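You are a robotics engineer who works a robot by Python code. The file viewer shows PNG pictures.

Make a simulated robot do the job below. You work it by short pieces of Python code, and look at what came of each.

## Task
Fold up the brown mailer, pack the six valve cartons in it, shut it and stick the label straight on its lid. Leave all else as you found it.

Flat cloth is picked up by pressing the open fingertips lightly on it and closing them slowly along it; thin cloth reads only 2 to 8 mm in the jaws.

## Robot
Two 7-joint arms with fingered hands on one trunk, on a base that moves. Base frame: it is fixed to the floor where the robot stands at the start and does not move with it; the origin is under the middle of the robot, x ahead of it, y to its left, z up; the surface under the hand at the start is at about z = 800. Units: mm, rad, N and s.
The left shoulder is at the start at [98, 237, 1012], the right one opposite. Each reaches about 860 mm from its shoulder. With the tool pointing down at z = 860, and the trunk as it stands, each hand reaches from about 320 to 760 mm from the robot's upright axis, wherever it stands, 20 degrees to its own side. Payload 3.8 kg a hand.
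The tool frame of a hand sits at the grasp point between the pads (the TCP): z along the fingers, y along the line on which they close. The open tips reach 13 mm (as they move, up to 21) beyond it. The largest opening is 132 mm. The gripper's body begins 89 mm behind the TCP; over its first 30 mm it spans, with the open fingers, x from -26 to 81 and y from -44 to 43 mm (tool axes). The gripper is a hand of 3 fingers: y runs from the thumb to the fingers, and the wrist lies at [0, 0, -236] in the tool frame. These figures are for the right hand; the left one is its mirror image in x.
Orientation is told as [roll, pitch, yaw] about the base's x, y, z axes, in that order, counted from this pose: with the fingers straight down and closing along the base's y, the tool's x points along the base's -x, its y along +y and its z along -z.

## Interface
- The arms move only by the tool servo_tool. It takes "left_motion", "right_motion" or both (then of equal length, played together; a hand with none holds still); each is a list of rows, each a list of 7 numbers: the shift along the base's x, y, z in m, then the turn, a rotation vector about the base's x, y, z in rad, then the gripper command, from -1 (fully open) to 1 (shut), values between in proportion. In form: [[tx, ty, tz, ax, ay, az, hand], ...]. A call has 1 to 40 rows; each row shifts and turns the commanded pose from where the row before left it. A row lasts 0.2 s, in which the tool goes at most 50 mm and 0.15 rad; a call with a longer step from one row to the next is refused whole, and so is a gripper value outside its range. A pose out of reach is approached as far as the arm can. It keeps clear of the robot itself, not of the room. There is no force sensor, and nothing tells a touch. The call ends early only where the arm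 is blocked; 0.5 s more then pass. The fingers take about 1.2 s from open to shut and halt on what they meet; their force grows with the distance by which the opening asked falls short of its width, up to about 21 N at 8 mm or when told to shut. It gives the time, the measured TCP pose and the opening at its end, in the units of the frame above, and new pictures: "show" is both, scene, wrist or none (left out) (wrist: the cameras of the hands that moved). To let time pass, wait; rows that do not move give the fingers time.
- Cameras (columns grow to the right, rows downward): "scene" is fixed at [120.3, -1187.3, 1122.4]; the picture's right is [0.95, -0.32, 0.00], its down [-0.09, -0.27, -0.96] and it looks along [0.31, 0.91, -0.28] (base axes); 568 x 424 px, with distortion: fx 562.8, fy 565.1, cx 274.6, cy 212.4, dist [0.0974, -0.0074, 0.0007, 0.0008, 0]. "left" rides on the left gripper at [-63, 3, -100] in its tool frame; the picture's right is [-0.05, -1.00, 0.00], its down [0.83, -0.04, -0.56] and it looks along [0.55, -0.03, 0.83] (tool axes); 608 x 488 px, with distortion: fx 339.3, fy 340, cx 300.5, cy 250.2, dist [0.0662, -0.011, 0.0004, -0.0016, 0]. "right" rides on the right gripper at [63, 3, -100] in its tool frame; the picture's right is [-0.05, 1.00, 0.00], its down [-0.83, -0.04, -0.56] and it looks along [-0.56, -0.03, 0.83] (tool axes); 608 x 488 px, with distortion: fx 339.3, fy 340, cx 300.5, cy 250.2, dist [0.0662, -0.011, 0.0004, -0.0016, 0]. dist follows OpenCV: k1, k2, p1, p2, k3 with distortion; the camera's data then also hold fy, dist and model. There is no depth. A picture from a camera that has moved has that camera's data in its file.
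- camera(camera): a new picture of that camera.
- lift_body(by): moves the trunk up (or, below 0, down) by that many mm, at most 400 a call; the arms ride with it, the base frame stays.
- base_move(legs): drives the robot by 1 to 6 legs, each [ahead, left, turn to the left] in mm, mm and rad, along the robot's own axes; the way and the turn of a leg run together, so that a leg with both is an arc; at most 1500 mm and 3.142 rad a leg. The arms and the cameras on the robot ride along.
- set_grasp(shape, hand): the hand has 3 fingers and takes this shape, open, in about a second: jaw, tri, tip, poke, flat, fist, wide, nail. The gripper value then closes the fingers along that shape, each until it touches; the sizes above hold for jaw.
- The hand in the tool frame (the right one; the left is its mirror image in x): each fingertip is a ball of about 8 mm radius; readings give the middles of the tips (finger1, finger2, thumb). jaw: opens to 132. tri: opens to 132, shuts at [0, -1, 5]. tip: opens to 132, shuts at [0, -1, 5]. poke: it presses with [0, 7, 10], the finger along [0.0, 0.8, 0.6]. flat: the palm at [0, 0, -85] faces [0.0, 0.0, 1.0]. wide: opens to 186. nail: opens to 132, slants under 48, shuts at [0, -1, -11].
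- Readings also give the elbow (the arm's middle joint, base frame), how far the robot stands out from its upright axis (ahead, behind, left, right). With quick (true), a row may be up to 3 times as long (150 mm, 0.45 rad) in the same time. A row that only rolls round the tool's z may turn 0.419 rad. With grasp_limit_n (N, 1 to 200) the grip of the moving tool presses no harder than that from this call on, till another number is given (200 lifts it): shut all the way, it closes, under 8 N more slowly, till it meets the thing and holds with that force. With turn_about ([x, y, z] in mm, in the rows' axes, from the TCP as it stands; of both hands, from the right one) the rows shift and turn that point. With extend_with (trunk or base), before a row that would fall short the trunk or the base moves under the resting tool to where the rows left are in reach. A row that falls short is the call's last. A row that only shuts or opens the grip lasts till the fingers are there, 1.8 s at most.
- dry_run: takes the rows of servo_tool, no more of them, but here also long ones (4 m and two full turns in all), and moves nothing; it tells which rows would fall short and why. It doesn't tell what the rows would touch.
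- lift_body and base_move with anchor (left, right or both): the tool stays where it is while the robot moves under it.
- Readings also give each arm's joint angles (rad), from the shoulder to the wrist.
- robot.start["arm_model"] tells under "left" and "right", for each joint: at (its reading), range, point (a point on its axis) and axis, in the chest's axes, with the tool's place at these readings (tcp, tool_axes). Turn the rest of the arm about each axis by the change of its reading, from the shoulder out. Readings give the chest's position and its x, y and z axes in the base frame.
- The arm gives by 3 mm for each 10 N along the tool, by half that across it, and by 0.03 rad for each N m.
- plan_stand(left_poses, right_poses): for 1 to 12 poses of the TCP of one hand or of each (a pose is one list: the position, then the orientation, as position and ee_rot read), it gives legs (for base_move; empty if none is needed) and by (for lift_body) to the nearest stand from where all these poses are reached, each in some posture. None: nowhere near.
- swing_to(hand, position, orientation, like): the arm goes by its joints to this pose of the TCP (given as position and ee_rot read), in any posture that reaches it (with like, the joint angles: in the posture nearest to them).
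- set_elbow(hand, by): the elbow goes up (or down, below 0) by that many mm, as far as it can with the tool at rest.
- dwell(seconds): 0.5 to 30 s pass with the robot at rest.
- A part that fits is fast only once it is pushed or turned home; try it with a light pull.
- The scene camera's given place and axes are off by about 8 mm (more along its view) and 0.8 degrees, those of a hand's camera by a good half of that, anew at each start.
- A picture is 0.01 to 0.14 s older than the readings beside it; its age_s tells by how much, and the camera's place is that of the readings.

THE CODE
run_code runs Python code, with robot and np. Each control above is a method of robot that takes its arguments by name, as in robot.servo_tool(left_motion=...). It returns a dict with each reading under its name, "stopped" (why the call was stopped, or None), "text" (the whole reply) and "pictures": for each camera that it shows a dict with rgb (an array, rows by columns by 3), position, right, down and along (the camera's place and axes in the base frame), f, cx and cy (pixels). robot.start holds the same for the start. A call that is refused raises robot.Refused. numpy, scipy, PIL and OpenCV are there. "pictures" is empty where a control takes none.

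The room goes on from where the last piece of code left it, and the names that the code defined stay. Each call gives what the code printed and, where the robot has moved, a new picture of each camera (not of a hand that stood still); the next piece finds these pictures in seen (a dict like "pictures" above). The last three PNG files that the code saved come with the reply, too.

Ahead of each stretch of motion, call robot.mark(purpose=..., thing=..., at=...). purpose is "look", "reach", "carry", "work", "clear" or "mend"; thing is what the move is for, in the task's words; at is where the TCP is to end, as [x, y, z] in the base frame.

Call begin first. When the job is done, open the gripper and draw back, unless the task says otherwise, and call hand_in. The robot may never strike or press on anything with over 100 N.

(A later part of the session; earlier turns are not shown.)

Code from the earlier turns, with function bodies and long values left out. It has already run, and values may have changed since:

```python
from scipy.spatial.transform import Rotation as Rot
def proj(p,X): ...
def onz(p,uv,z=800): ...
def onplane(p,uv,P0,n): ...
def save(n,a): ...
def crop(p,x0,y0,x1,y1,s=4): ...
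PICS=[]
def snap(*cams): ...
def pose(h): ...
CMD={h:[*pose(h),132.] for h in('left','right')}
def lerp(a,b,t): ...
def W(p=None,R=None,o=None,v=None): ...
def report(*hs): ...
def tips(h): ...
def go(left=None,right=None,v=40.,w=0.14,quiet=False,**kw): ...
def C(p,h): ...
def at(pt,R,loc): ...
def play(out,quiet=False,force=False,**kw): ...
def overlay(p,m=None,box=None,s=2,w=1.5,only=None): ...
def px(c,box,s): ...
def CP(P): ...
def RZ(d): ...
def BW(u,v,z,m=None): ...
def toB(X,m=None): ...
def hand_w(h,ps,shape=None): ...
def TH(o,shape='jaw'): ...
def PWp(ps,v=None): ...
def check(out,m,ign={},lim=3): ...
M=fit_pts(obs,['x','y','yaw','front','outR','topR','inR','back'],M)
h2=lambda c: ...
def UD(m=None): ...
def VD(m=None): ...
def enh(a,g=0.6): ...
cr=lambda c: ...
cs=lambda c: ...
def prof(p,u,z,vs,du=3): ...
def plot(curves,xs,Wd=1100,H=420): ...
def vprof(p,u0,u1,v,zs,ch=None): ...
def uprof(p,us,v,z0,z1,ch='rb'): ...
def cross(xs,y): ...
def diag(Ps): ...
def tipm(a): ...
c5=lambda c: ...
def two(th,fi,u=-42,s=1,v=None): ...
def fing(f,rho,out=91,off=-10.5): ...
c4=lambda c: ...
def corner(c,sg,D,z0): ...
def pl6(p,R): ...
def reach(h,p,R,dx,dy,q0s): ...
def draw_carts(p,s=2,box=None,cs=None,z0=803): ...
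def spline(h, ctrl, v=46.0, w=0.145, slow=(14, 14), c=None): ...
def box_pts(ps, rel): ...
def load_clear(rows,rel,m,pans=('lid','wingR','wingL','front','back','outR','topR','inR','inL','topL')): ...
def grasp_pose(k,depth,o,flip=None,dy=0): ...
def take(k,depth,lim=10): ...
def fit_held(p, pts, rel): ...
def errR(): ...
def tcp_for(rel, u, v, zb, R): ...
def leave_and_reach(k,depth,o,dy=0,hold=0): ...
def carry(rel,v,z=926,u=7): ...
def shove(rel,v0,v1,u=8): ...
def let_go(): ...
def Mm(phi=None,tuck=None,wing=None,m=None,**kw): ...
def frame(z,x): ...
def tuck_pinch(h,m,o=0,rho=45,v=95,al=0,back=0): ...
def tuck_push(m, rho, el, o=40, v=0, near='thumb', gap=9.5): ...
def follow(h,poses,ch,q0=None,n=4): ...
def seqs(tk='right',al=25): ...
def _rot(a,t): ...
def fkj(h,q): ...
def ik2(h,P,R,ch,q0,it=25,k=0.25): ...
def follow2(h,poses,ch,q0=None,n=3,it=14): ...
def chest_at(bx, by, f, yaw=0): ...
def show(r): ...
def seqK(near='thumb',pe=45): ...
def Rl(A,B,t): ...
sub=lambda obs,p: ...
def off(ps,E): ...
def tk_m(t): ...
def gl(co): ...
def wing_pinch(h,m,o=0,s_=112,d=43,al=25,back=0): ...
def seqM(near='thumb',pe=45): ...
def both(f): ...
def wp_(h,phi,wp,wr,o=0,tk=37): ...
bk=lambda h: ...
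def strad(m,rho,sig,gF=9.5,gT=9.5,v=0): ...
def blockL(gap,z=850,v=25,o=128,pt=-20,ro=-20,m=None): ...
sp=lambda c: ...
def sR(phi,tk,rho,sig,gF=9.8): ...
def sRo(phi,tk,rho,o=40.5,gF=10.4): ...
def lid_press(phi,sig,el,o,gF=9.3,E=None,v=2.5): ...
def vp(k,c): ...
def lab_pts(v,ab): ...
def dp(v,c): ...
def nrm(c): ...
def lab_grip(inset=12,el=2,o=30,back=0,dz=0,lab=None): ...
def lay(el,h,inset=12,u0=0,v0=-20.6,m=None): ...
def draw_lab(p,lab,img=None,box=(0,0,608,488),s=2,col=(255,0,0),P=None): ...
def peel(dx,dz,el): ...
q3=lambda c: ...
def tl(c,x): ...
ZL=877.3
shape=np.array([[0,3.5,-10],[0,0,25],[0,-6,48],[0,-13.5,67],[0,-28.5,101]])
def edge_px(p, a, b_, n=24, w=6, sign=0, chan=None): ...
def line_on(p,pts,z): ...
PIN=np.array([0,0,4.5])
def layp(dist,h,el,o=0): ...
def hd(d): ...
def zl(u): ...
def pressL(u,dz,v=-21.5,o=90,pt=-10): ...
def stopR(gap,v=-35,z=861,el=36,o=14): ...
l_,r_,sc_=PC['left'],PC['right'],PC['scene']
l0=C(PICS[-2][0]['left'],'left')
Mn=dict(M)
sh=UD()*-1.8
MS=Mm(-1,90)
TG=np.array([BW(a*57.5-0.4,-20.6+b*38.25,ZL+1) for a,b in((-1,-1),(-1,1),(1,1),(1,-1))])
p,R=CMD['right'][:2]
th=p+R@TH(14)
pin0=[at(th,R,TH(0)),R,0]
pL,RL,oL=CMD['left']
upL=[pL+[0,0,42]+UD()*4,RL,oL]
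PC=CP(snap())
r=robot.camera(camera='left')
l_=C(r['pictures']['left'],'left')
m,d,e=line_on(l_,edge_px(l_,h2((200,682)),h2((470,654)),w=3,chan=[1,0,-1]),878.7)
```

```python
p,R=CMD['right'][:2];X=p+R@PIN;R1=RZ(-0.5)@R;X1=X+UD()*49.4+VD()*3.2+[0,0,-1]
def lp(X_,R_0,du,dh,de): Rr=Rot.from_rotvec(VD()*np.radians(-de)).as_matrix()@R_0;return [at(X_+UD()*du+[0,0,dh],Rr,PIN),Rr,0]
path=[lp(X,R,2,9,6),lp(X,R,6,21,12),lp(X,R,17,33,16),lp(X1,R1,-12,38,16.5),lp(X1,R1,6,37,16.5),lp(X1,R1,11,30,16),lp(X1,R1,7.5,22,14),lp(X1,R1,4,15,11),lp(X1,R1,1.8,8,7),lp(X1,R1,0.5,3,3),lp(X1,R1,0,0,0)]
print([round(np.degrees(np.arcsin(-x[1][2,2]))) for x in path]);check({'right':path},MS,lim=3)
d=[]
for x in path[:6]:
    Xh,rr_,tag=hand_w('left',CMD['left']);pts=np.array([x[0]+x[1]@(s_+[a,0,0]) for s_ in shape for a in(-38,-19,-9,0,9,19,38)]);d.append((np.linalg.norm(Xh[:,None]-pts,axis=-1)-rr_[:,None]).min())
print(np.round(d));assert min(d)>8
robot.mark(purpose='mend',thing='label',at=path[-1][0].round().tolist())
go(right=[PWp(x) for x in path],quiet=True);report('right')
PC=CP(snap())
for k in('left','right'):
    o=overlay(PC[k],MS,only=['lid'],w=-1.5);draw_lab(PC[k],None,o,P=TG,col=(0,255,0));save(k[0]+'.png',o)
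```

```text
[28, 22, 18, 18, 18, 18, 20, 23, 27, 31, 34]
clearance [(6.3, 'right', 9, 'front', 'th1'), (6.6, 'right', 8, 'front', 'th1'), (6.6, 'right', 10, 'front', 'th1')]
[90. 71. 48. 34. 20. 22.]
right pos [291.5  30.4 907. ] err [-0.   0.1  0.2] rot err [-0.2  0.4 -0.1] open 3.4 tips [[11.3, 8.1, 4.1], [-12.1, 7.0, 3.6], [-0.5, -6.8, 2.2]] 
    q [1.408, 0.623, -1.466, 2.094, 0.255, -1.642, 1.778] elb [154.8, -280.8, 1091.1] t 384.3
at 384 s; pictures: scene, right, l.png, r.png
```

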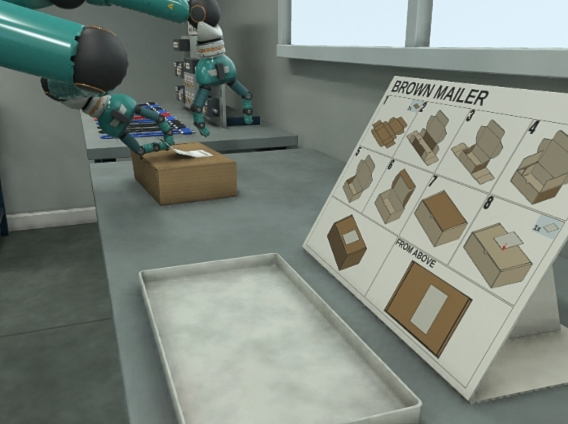

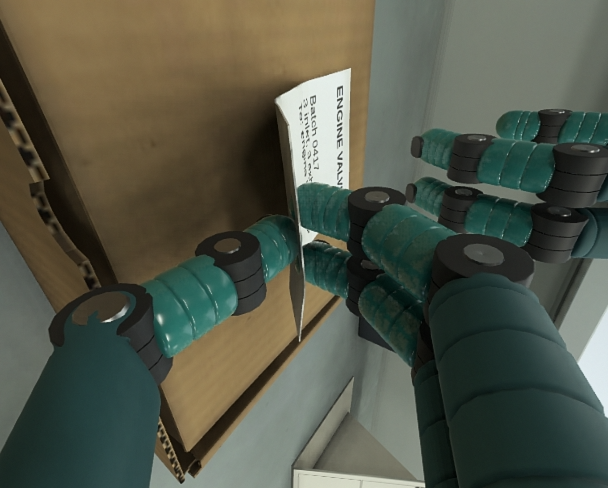

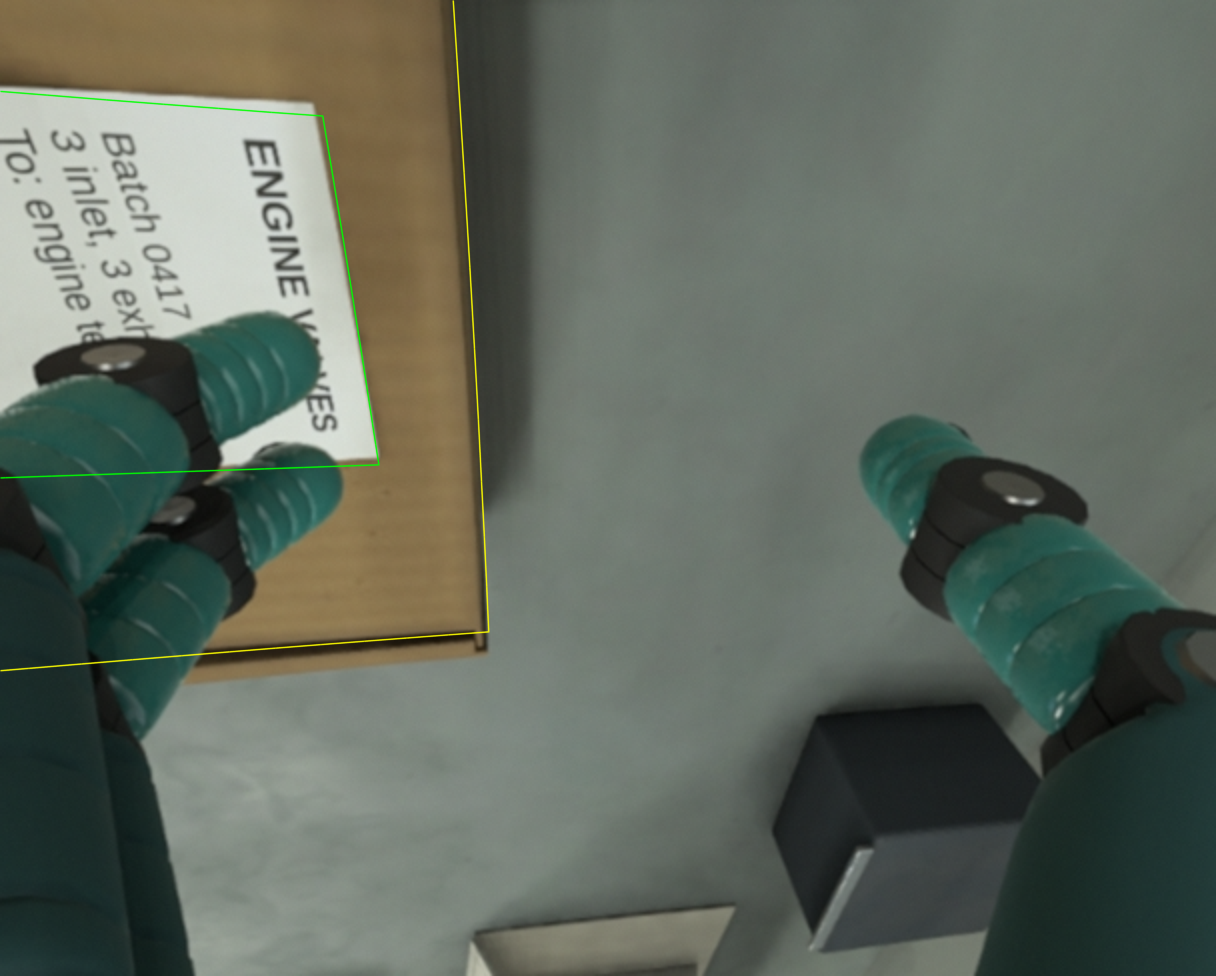

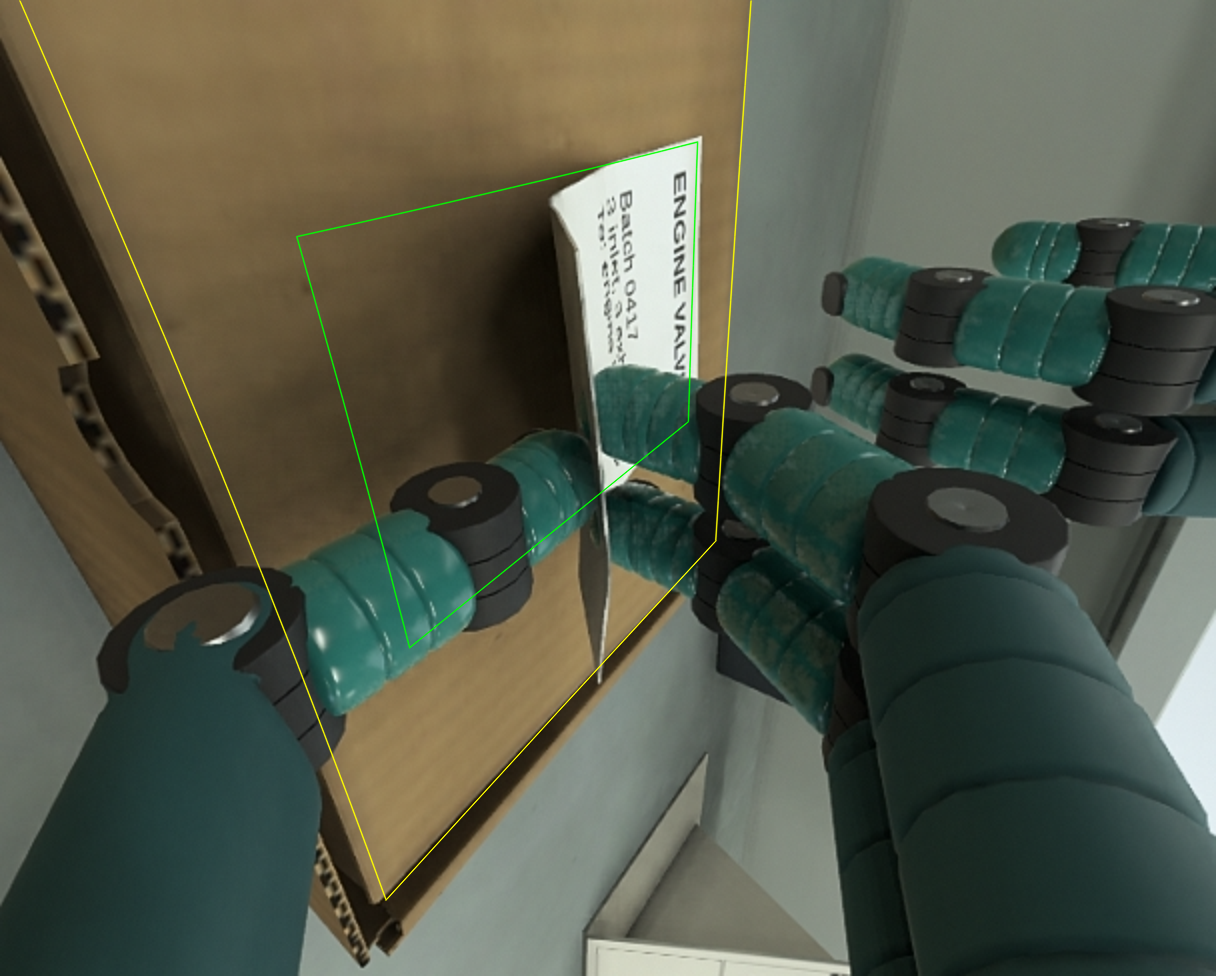

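```python
l_=PC['left'];z=878.3
m,d,e=line_on(l_,edge_px(l_,h2((315,112)),h2((376,450)),w=3,n=20),z);print('far edge',m.round(1),hd(d),round(e,2))
m,d,e=line_on(l_,edge_px(l_,h2((130,91)),h2((302,102)),w=3,n=12),z);print('left edge',m.round(1),hd(d),round(e,2))
print('corners',toB(onz(l_,h2((313,103)),z)).round(1),toB(onz(l_,h2((378,459)),z)).round(1))
m,d,e=line_on(l_,edge_px(l_,h2((455,10)),h2((478,470)),w=4,chan=[1,0,-1]),877.5);print('lid back',m.round(1),hd(d),round(e,2))
m,d,e=line_on(l_,edge_px(l_,h2((200,682)),h2((470,654)),w=3,chan=[1,0,-1]),878.7);print('right wall outer',m.round(1),hd(d),round(e,2))
print(toB(tips('left')).round(1),toB(tips('right')).round(1))
```

```text
far edge [ 56.5 -14.8] 1.2 0.06
left edge [39.7 19.3] 1.32 0.05
corners [[55.8 19.5 78.3]] [[ 57.2 -57.3  78.3]]
lid back [82.  -7.4] -0.06 0.19
right wall outer [  36.8 -130.8] -0.08 0.18
[[ 51.8  -9.5 124.5]
 [ 51.7 -32.8 124.5]
 [157.4 -21.9 144.4]] [[-28.6 -10.  111.3]
 [-29.2 -33.4 110.8]
 [-38.4 -22.  100.1]]
at 384 s; pictures: none, as the robot has not moved
```

```python
p,R=CMD['right'][:2];X=p+R@PIN;R2=RZ(-1.25)@R;tw=[at(X+VD()*0.3,R2,PIN),R2,0]
pL,RL,oL=CMD['left'];rl=[[pL+[0,0,-dz]-UD()*du,RL,oL] for dz,du in((9,2),(21,4.5),(29,5.5),(31.5,5.5))]
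robot.mark(purpose='mend',thing='label',at=rl[-1][0].round().tolist())
play({'left':rl,'right':[lerp(CMD['right'],tw,0.6)]+[tw]*3},quiet=True);report();print(toB(tips('left')).round(1))
PC=CP(snap());l_=PC['left']
def meas(l_,z=878.3,far=((0.05,0.35),),show_=True):
    # label's far edge and left edge, lid's back edge, searched near the model's lines
    def seg(a,b_,**k): return edge_px(l_,proj(l_,a),proj(l_,b_),**k)
    m,d,e=line_on(l_,seg(BW(56.5,15,z),BW(56.5,-12,z),w=8,n=14),z);print('far edge',m.round(1),hd(d),round(e,2))
    m,d,e=line_on(l_,seg(BW(26,18,z),BW(53,18,z),w=10,n=12),z);print('left edge',m.round(1),hd(d),round(e,2))
    m,d,e=line_on(l_,seg(BW(82,30,877.5),BW(82,-75,877.5),w=6,chan=[1,0,-1]),877.5);print('lid back',m.round(1),hd(d),round(e,2))
meas(l_);o=overlay(l_,MS,only=['lid'],w=-1.5);draw_lab(l_,None,o,P=TG,col=(0,255,0));save('l.png',o)
```

```text
left pos [425.3  41.6 908.4] err [-0.3 -0.3 -0.2] rot err [-0.1 -0.2  0.1] open 89.6 tips [[-12.1, 53.0, 5.7], [11.2, 53.1, 5.7], [0.0, -54.5, 4.6]] 
    q [1.995, 0.15, -2.197, 0.597, -0.764, 1.101, 0.684] elb [131.3, 173.4, 1212.2] t 385.5
right pos [291.4  30.5 907.2] err [-0.1 -0.1  0.4] rot err [-0.   0.5 -0.2] open 2.7 tips [[11.9, 6.6, 4.3], [-12.1, 7.0, 3.6], [-0.4, -6.8, 1.8]] 
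    q [1.407, 0.607, -1.461, 2.084, 0.26, -1.669, 1.789] elb [154.1, -273.9, 1091.7] t 385.5
[[ 46.8 -10.1  93.4]
 [ 46.6 -33.4  93.4]
 [152.4 -22.6 113.5]]
far edge [58.9  2.6] 0.73 0.02
left edge [39.7 19.2] 0.37 0.06
lid back [ 83.6 -14.6] 0.13 0.09
at 386 s; pictures: scene, left, l.png
```

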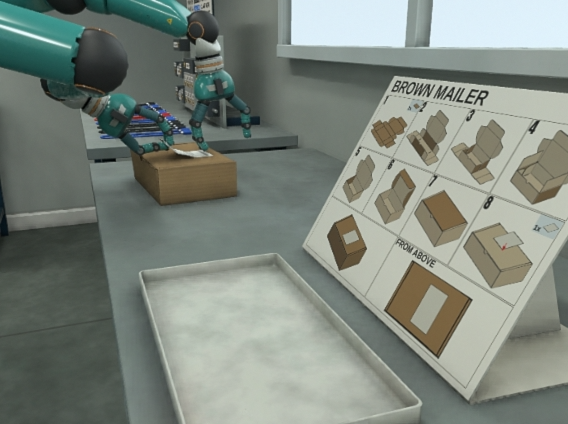

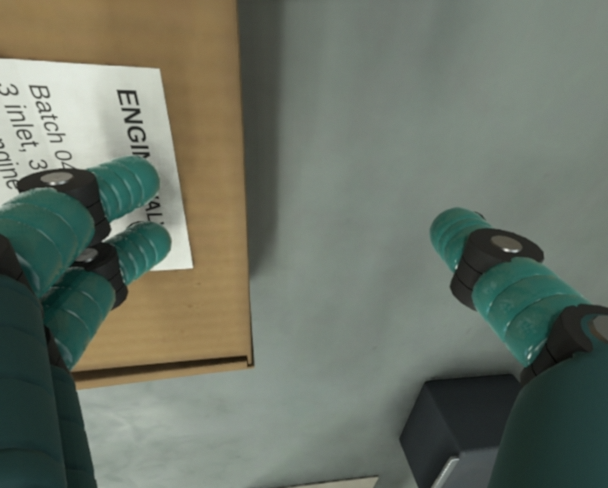

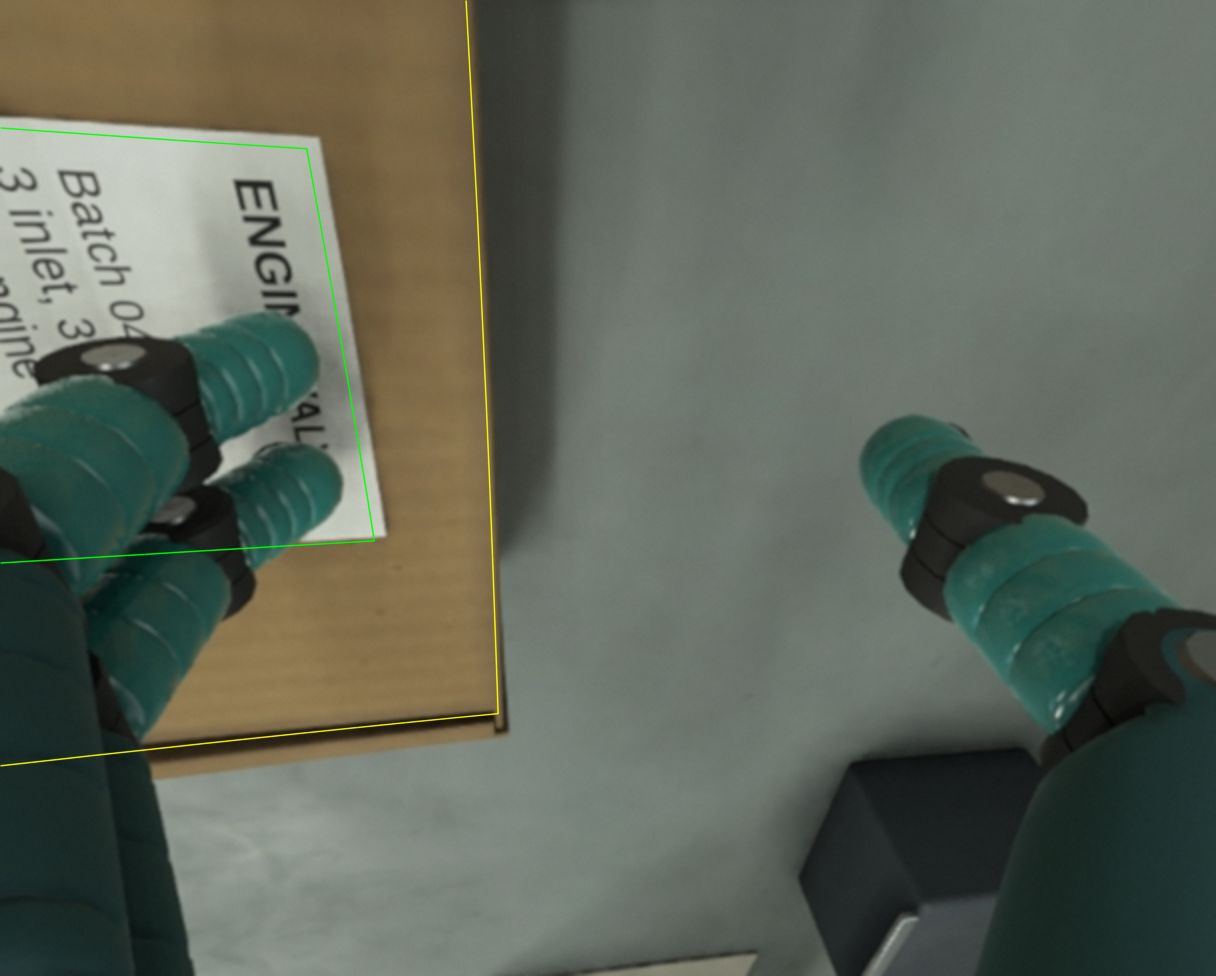

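```python
p,R=CMD['right'][:2];X=p+R@PIN;R2=RZ(-0.3)@R;tw=[at(X,R2,PIN),R2,0]
pL,RL,oL=CMD['left'];pC=pL+[0,0,-5.7]      # command at first touch
rl=[[pL+[0,0,-dz],RL,oL] for dz in(2,6,10,13,14,14,14)]
robot.mark(purpose='work',thing='label',at=rl[-1][0].round().tolist())
play({'left':rl,'right':[tw]*len(rl)},quiet=True);report();print(toB(tips('left')).round(1))
PC=CP(snap());l_=PC['left'];meas(l_);save('r.png',crop(PC['right'],230,30,450,300,5))
```

```text
left pos [425.2  42.7 900.9] err [-0.4  0.8  6.3] rot err [-0.3  0.6  0.3] open 88.4 tips [[-11.5, 51.5, 5.1], [12.0, 51.9, 4.7], [0.0, -54.5, 4.6]] 
    q [1.969, 0.136, -2.192, 0.559, -0.763, 1.115, 0.672] elb [128.6, 173.6, 1204.8] t 387.4
right pos [290.   31.2 907.2] err [-1.5  0.6  0.4] rot err [-0.   0.5 -0. ] open 2.3 tips [[11.9, 7.0, 4.4], [-12.1, 7.0, 3.6], [0.1, -6.3, 2.1]] 
    q [1.407, 0.604, -1.461, 2.08, 0.26, -1.67, 1.789] elb [153.2, -274.0, 1089.3] t 387.4
[[ 47.9  -9.9  87.5]
 [ 47.5 -33.4  87.9]
 [152.4 -21.2 105.2]]
far edge [58.3  2.5] -0.38 0.03
left edge [39.5 18.7] -0.81 0.04
lid back [ 83.2 -14.2] 0.01 0.3
at 387 s; pictures: scene, left, r.png
```

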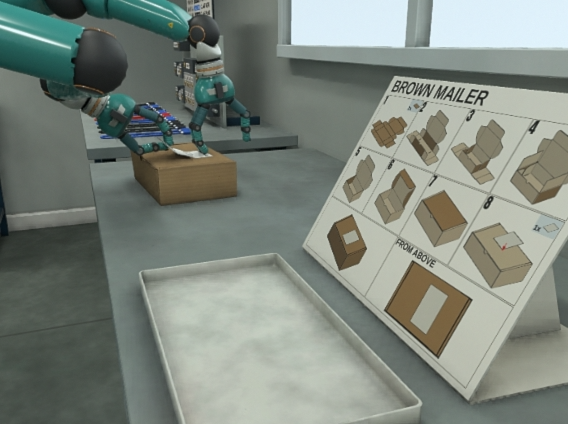

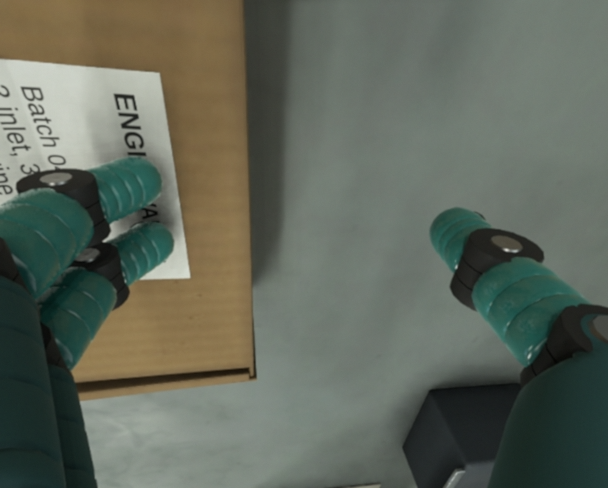

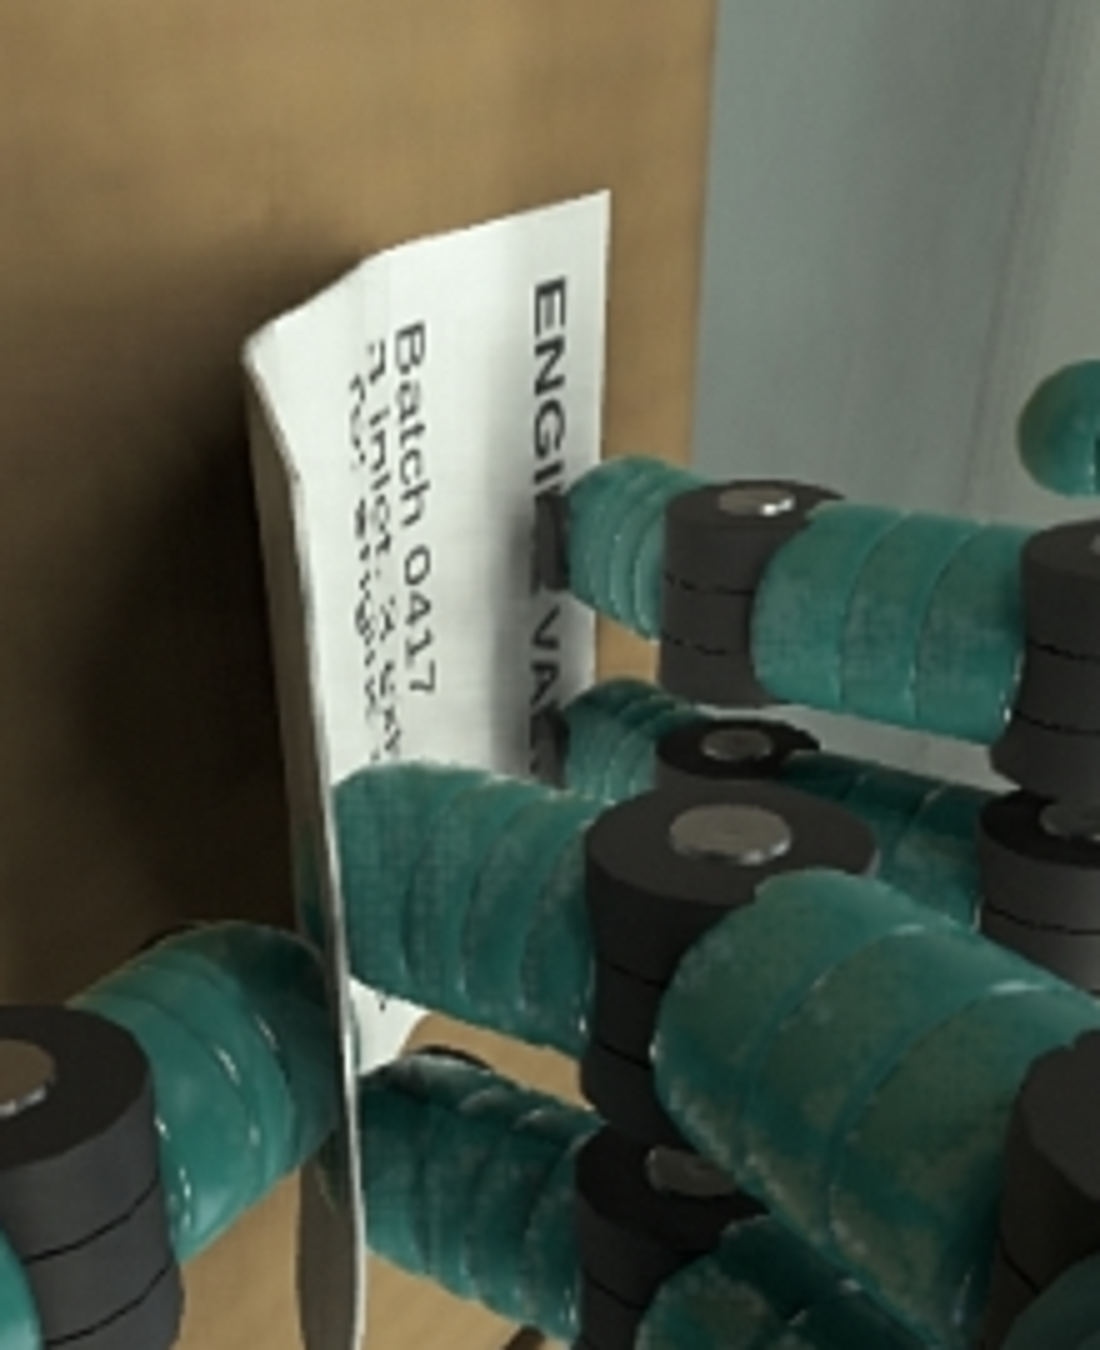

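```python
p,R=CMD['right'][:2];nd=[p+UD()*3+[0,0,-1],R,0]
rl=[[pC+[0,0,dz]-UD()*du,RL,oL] for dz,du in((-2,0),(5,1),(6.5,9),(6,17),(5,20))]
robot.mark(purpose='work',thing='label',at=rl[-1][0].round().tolist())
play({'left':rl,'right':[list(CMD['right'])]*2+[lerp(CMD['right'],nd,0.5),nd,nd]},quiet=True);report();print(toB(tips('left')).round(1))
PC=CP(snap());l_=PC['left'];meas(l_);save('r.png',crop(PC['right'],230,30,450,300,5))
```

```text
left pos [405.3  40.1 907.3] err [-0.4  0.  -0.6] rot err [-0.1 -0.1  0.1] open 90.7 tips [[-11.9, 52.7, 5.2], [11.9, 53.0, 5.2], [0.0, -54.5, 4.6]] 
    q [2.065, 0.216, -2.211, 0.82, -0.789, 1.007, 0.787] elb [129.3, 187.7, 1245.2] t 388.9
right pos [293.8  30.7 906.4] err [-0.7 -0.2  0.6] rot err [-0.   0.5 -0. ] open 2.4 tips [[11.9, 7.0, 4.4], [-12.5, 6.4, 4.6], [0.1, -6.3, 2.1]] 
    q [1.407, 0.604, -1.459, 2.072, 0.258, -1.662, 1.785] elb [152.9, -275.6, 1086.8] t 388.9
[[ 26.9 -10.1  92.9]
 [ 26.6 -33.9  92.9]
 [132.3 -22.2 112.3]]
far edge [57.6  2.2] -0.56 0.03
left edge [39.6 19.3] -0.85 0.04
lid back [ 82.1 -14.8] -0.07 0.07
at 389 s; pictures: scene, right, left, r.png
```

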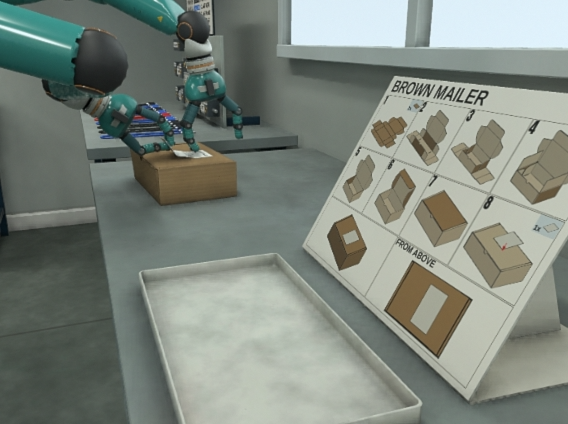

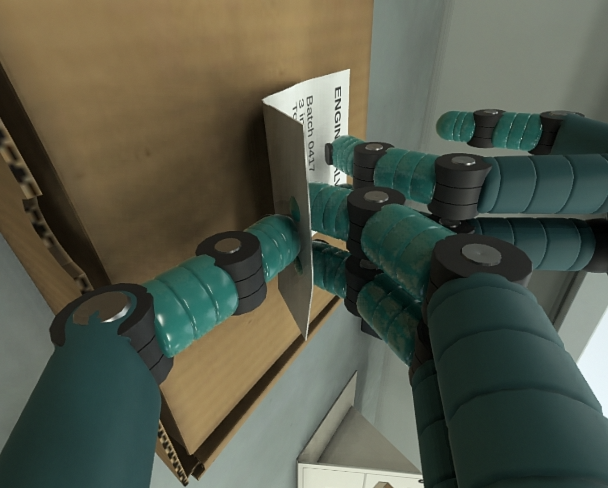

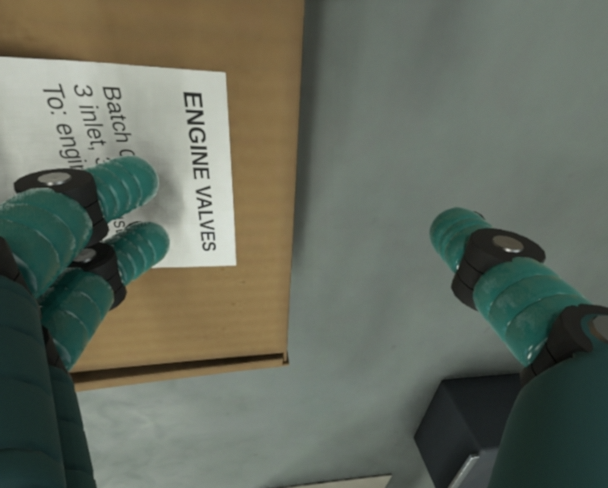

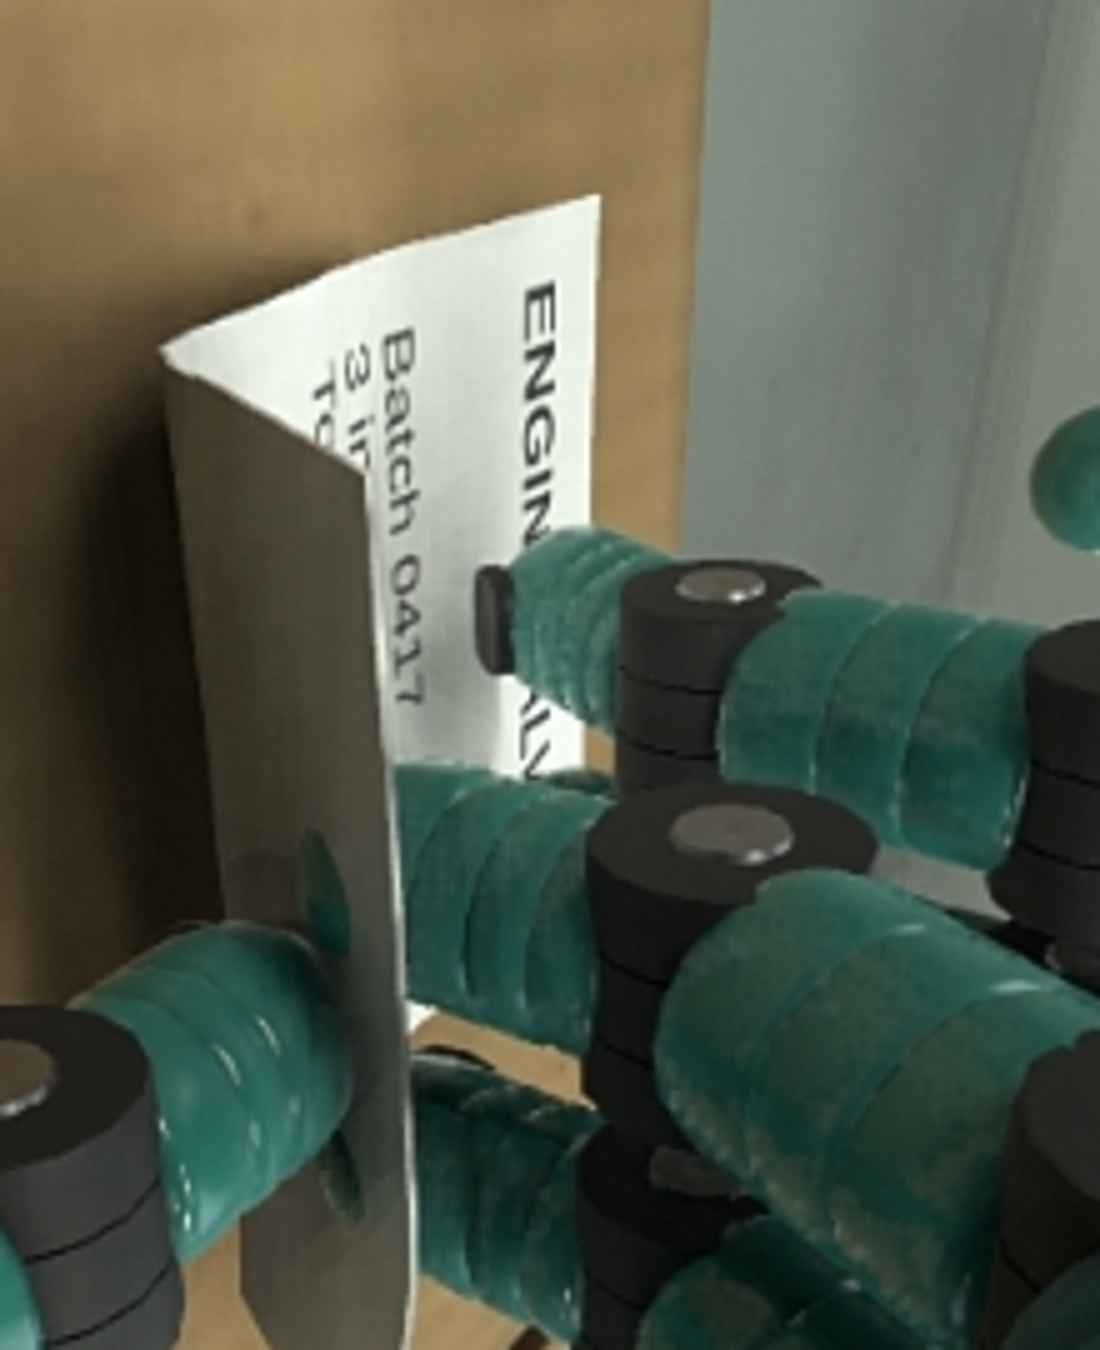

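```python
pC2=pC-UD()*21+[0,0,-0.4]
p,R=CMD['right'][:2];p0=p-UD()*3+[0,0,1];th0=p0+R@TH(0);op=[at(th0,R,TH(16)),R,16]
rl=[[pC2+[0,0,dz],RL,oL] for dz in(0,-5,-8.5)]
robot.mark(purpose='work',thing='label',at=rl[-1][0].round().tolist())
play({'left':rl,'right':[list(CMD['right'])]*2+[[p0,R,0]]},quiet=True)
robot.mark(purpose='clear',thing='label',at=op[0].round().tolist())
play({'right':[[at(th0,R,TH(8)),R,8],op,op,op]},quiet=True,grasp_limit_n=200);report();print(toB(tips('left')).round(1),toB(tips('right')).round(1))
PC=CP(snap());meas(PC['left']);save('r.png',crop(PC['right'],200,30,420,360,4));rA=PC['right']
```

```text
left pos [405.3  40.1 900.1] err [0.6 0.1 6.1] rot err [-0.3  0.5  0.1] open 90.5 tips [[-11.9, 52.7, 5.2], [12.1, 52.6, 5.5], [0.0, -54.5, 4.6]] 
    q [2.047, 0.211, -2.206, 0.801, -0.787, 1.014, 0.777] elb [132.1, 189.9, 1236.9] t 391.2
right pos [293.5  31.2 915.4] err [-2.4  0.2  2. ] rot err [-0.1  0.4 -0. ] open 19.1 tips [[12.3, 14.7, 5.2], [-11.6, 16.1, 4.6], [-0.5, -20.8, 3.9]] 
    q [1.428, 0.616, -1.456, 2.086, 0.281, -1.665, 1.789] elb [155.7, -276.8, 1096.9] t 391.2
[[ 26.8 -10.1  86.3]
 [ 26.8 -34.1  86.1]
 [132.4 -22.2 104.5]] [[-21.6  -8.6 124.6]
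 [-21.5 -32.5 126.1]
 [-42.8 -21.3  96. ]]
far edge [58.5  2.3] -0.53 0.04
left edge [39.5 19. ] -0.76 0.04
lid back [ 83.1 -14.6] -0.1 0.08
at 391 s; pictures: scene, right, left, r.png
```

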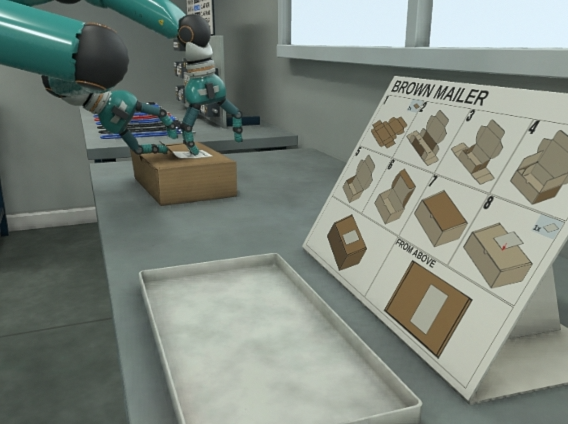

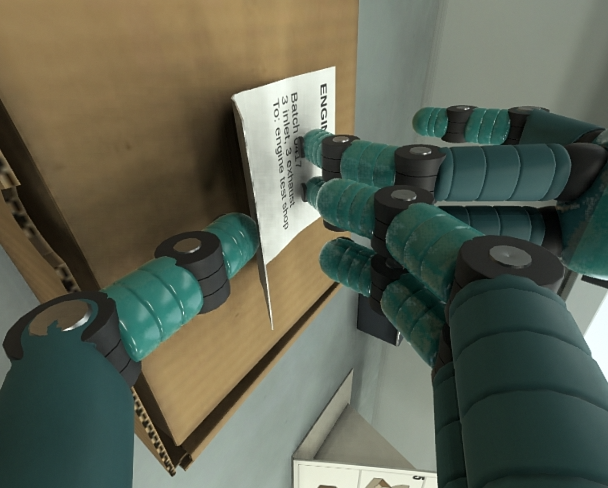

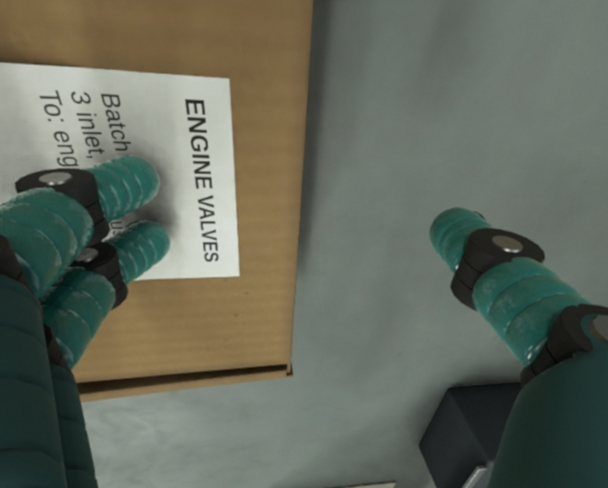

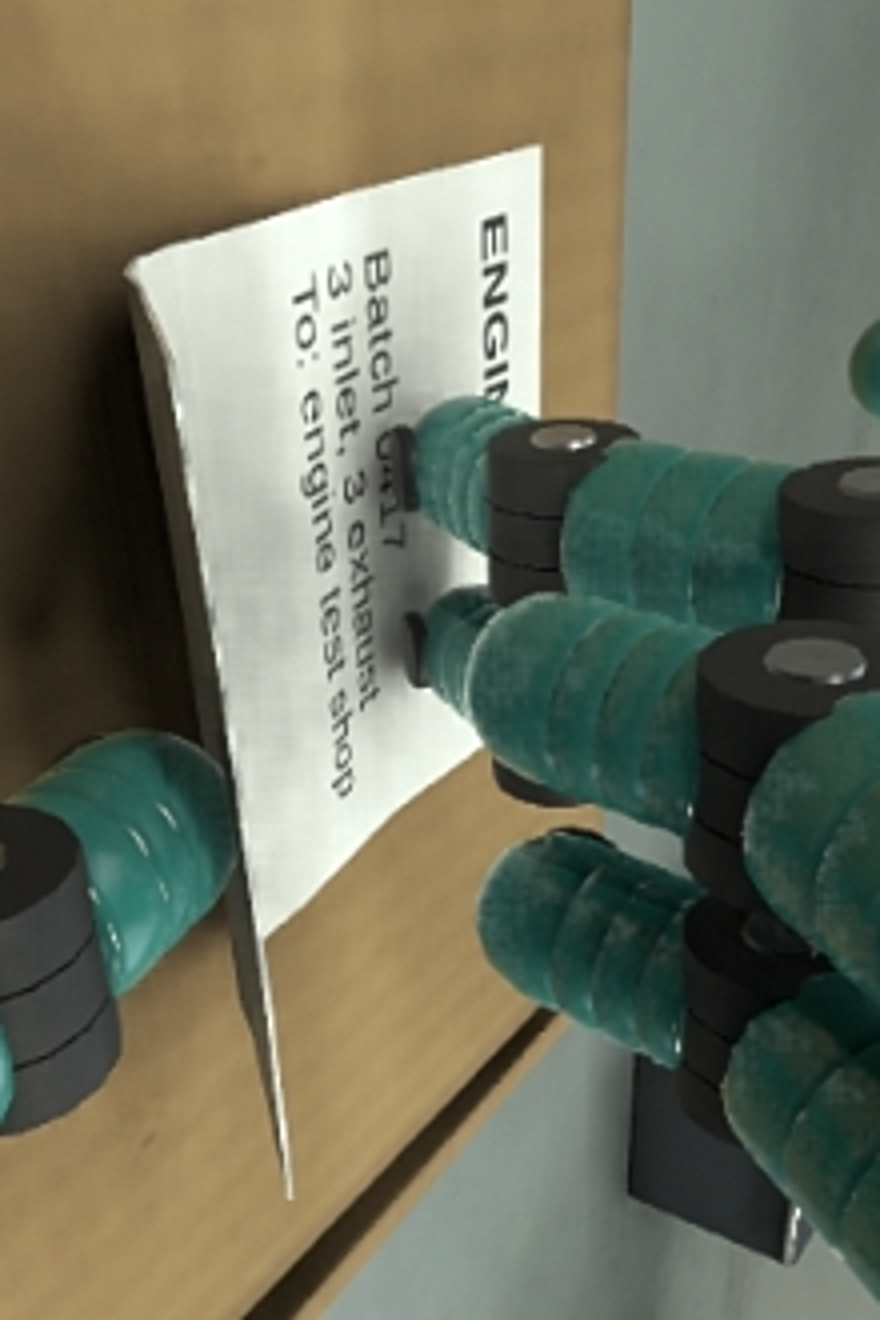

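```python
p,R,o_=CMD['right']
robot.mark(purpose='clear',thing='label',at=(p-UD()*13).round().tolist())
play({'right':[[p-UD()*d_,R,o_] for d_ in(4,9,13)]},quiet=True);report();print(toB(tips('left')).round(1),toB(tips('right')).round(1))
PC=CP(snap());meas(PC['left']);save('r.png',crop(PC['right'],170,30,420,360,4))
```

```text
left pos [404.5  39.5 899.7] err [-0.2 -0.5  5.7] rot err [-0.3  0.8  0.1] open 92.6 tips [[-12.8, 56.6, 5.0], [11.7, 56.6, 5.0], [0.0, -54.5, 4.6]] 
    q [2.049, 0.211, -2.206, 0.803, -0.787, 1.016, 0.777] elb [133.0, 189.4, 1235.9] t 392.5
right pos [283.5  29.8 913.4] err [ 0.5 -0.  -0. ] rot err [-0.3  0.3 -0. ] open 15.1 tips [[11.7, 16.6, 5.5], [-11.6, 16.1, 4.6], [0.0, -17.9, 4.1]] 
    q [1.419, 0.609, -1.461, 2.115, 0.269, -1.702, 1.799] elb [152.6, -275.0, 1091.6] t 392.5
[[ 22.   -9.7  85.6]
 [ 21.9 -34.2  85.7]
 [131.5 -22.8 103.9]] [[-30.4  -9.7 124. ]
 [-31.6 -33.  124.2]
 [-51.1 -21.3  96.3]]
far edge [55.3  2. ] -2.23 2.94
left edge [39.5 18.9] -0.97 0.14
lid back [ 80.1 -14.3] -0.39 0.05
at 393 s; pictures: scene, right, r.png
```

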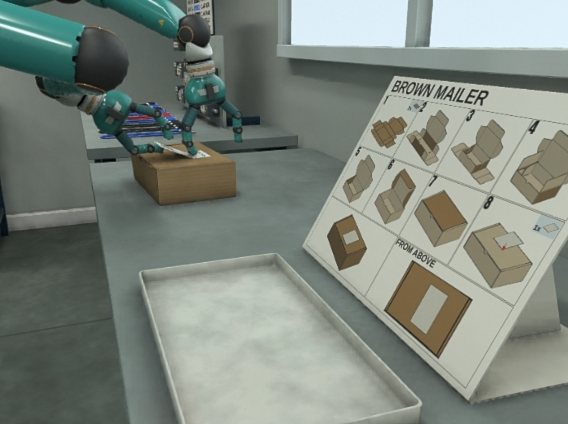

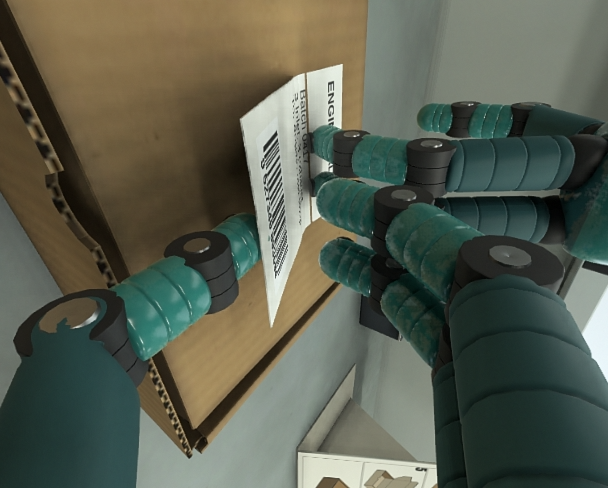

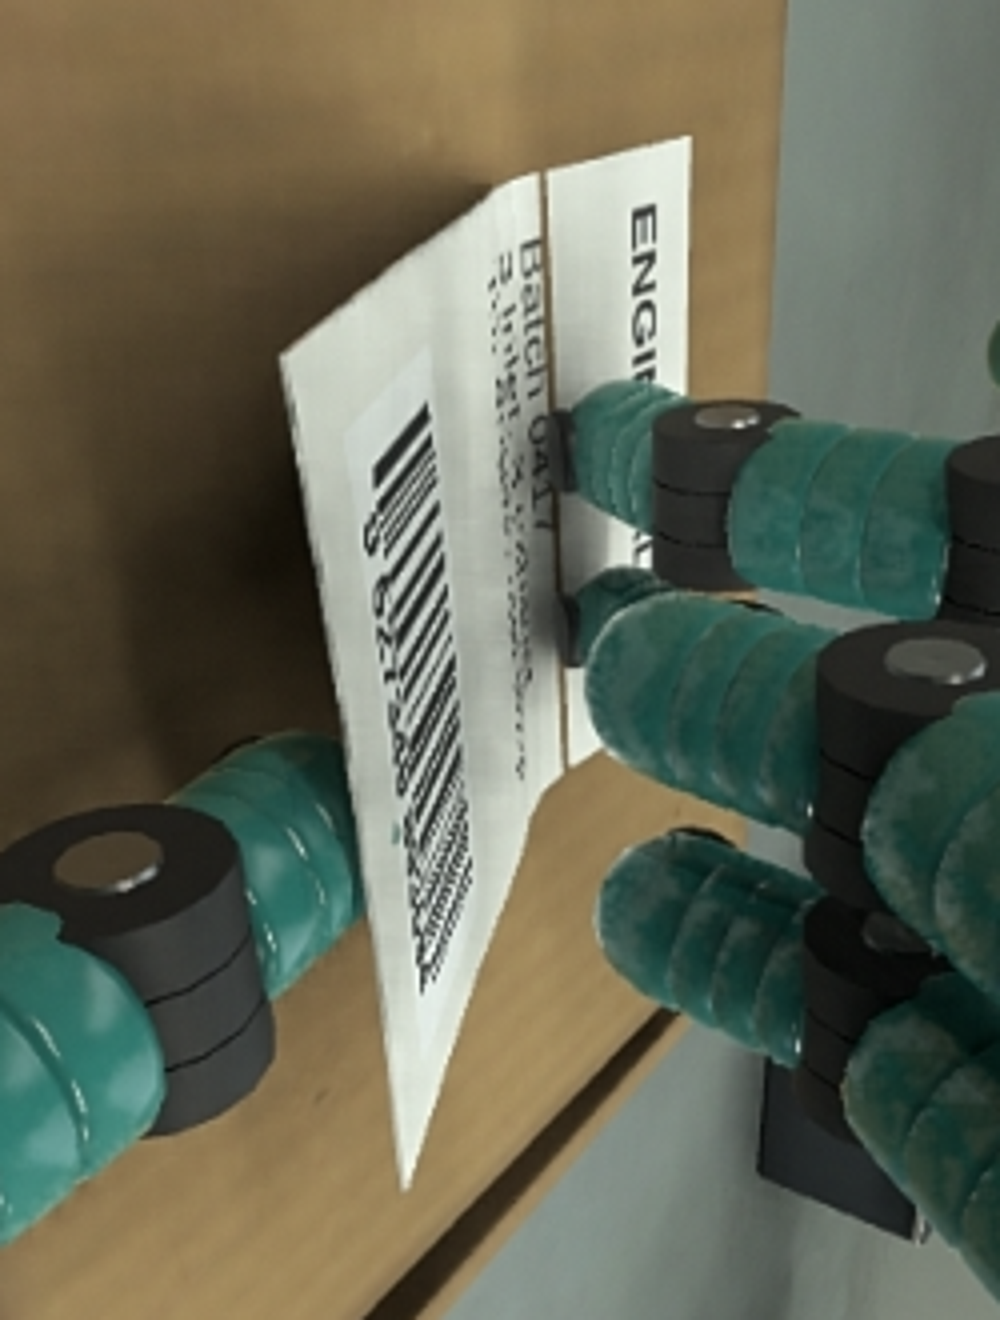

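```python
rB=PC['right'];lB=PC['left']
p,R,o_=CMD['right']
robot.mark(purpose='mend',thing='label',at=(p+UD()*8).round().tolist())
play({'right':[[p+UD()*d_,R,o_] for d_ in(4,8)]},quiet=True);report();print(toB(tips('left')).round(1),toB(tips('right')).round(1))
PC=CP(snap());meas(PC['left']);save('r.png',crop(PC['right'],170,30,420,360,4));save('l.png',np.hstack([crop(lB,0,40,250,300,3),crop(PC['left'],0,40,250,300,3)]))
def onv(p_,c,v): return toB(onplane(p_,c,BW(0,v,880),VD()).reshape(3))[[0,2]]
q4=lambda c:px(c,np.array([170,30]),4)
X0_=toB(onz(rB,q4((690,137)),878.5)).reshape(3);print(X0_)
E_=np.array([onv(rB,q4(c),X0_[1]) for c in((690,137),(545,172),(490,187),(440,225),(380,275),(280,355))]);print(E_.round(1),np.cumsum(np.linalg.norm(np.diff(E_,axis=0),axis=1)).round(1))
print('line',toB(onz(rB,q4((545,172)),878)).round(1),toB(onz(rB,q4((566,768)),878)).round(1))
```

```text
left pos [402.2  39.5 899.9] err [-2.5 -0.5  5.9] rot err [-0.  1. -0.] open 89.9 tips [[-12.4, 54.7, 5.2], [12.3, 50.8, 5.3], [0.0, -54.5, 4.6]] 
    q [2.047, 0.209, -2.206, 0.801, -0.785, 1.019, 0.778] elb [126.6, 187.8, 1236.8] t 394.3
right pos [289.5  31.3 914.4] err [-1.5  0.7  1. ] rot err [-0.1  0.4  0.1] open 15.5 tips [[11.7, 16.6, 5.5], [-11.6, 16.1, 4.6], [0.0, -17.9, 4.1]] 
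    q [1.421, 0.611, -1.452, 2.096, 0.274, -1.681, 1.787] elb [157.4, -275.8, 1090.7] t 394.3
[[ 21.6  -9.7  86.2]
 [ 25.3 -34.5  86.7]
 [129.3 -22.6 103.9]] [[-24.3  -8.7 125. ]
 [-25.5 -32.  125.1]
 [-45.  -20.3  97.3]]
far edge [54.2  1.9] -0.89 0.27
left edge [39.5 18.9] -1.17 0.05
lid back [ 80.3 -14.3] -0.36 0.06
[54.03864877 17.56926942 78.5       ]
[[ 54.   78.5]
 [ 24.8  75.6]
 [ 14.1  75.5]
 [ -7.1  84.6]
 [-28.   94.2]
 [-51.8 104.8]] [ 29.3  40.1  63.1  86.2 112.2]
line [[21.3 18.1 78. ]] [[ 20.2 -57.6  78. ]]
at 394 s; pictures: scene, right, left, r.png, l.png
```

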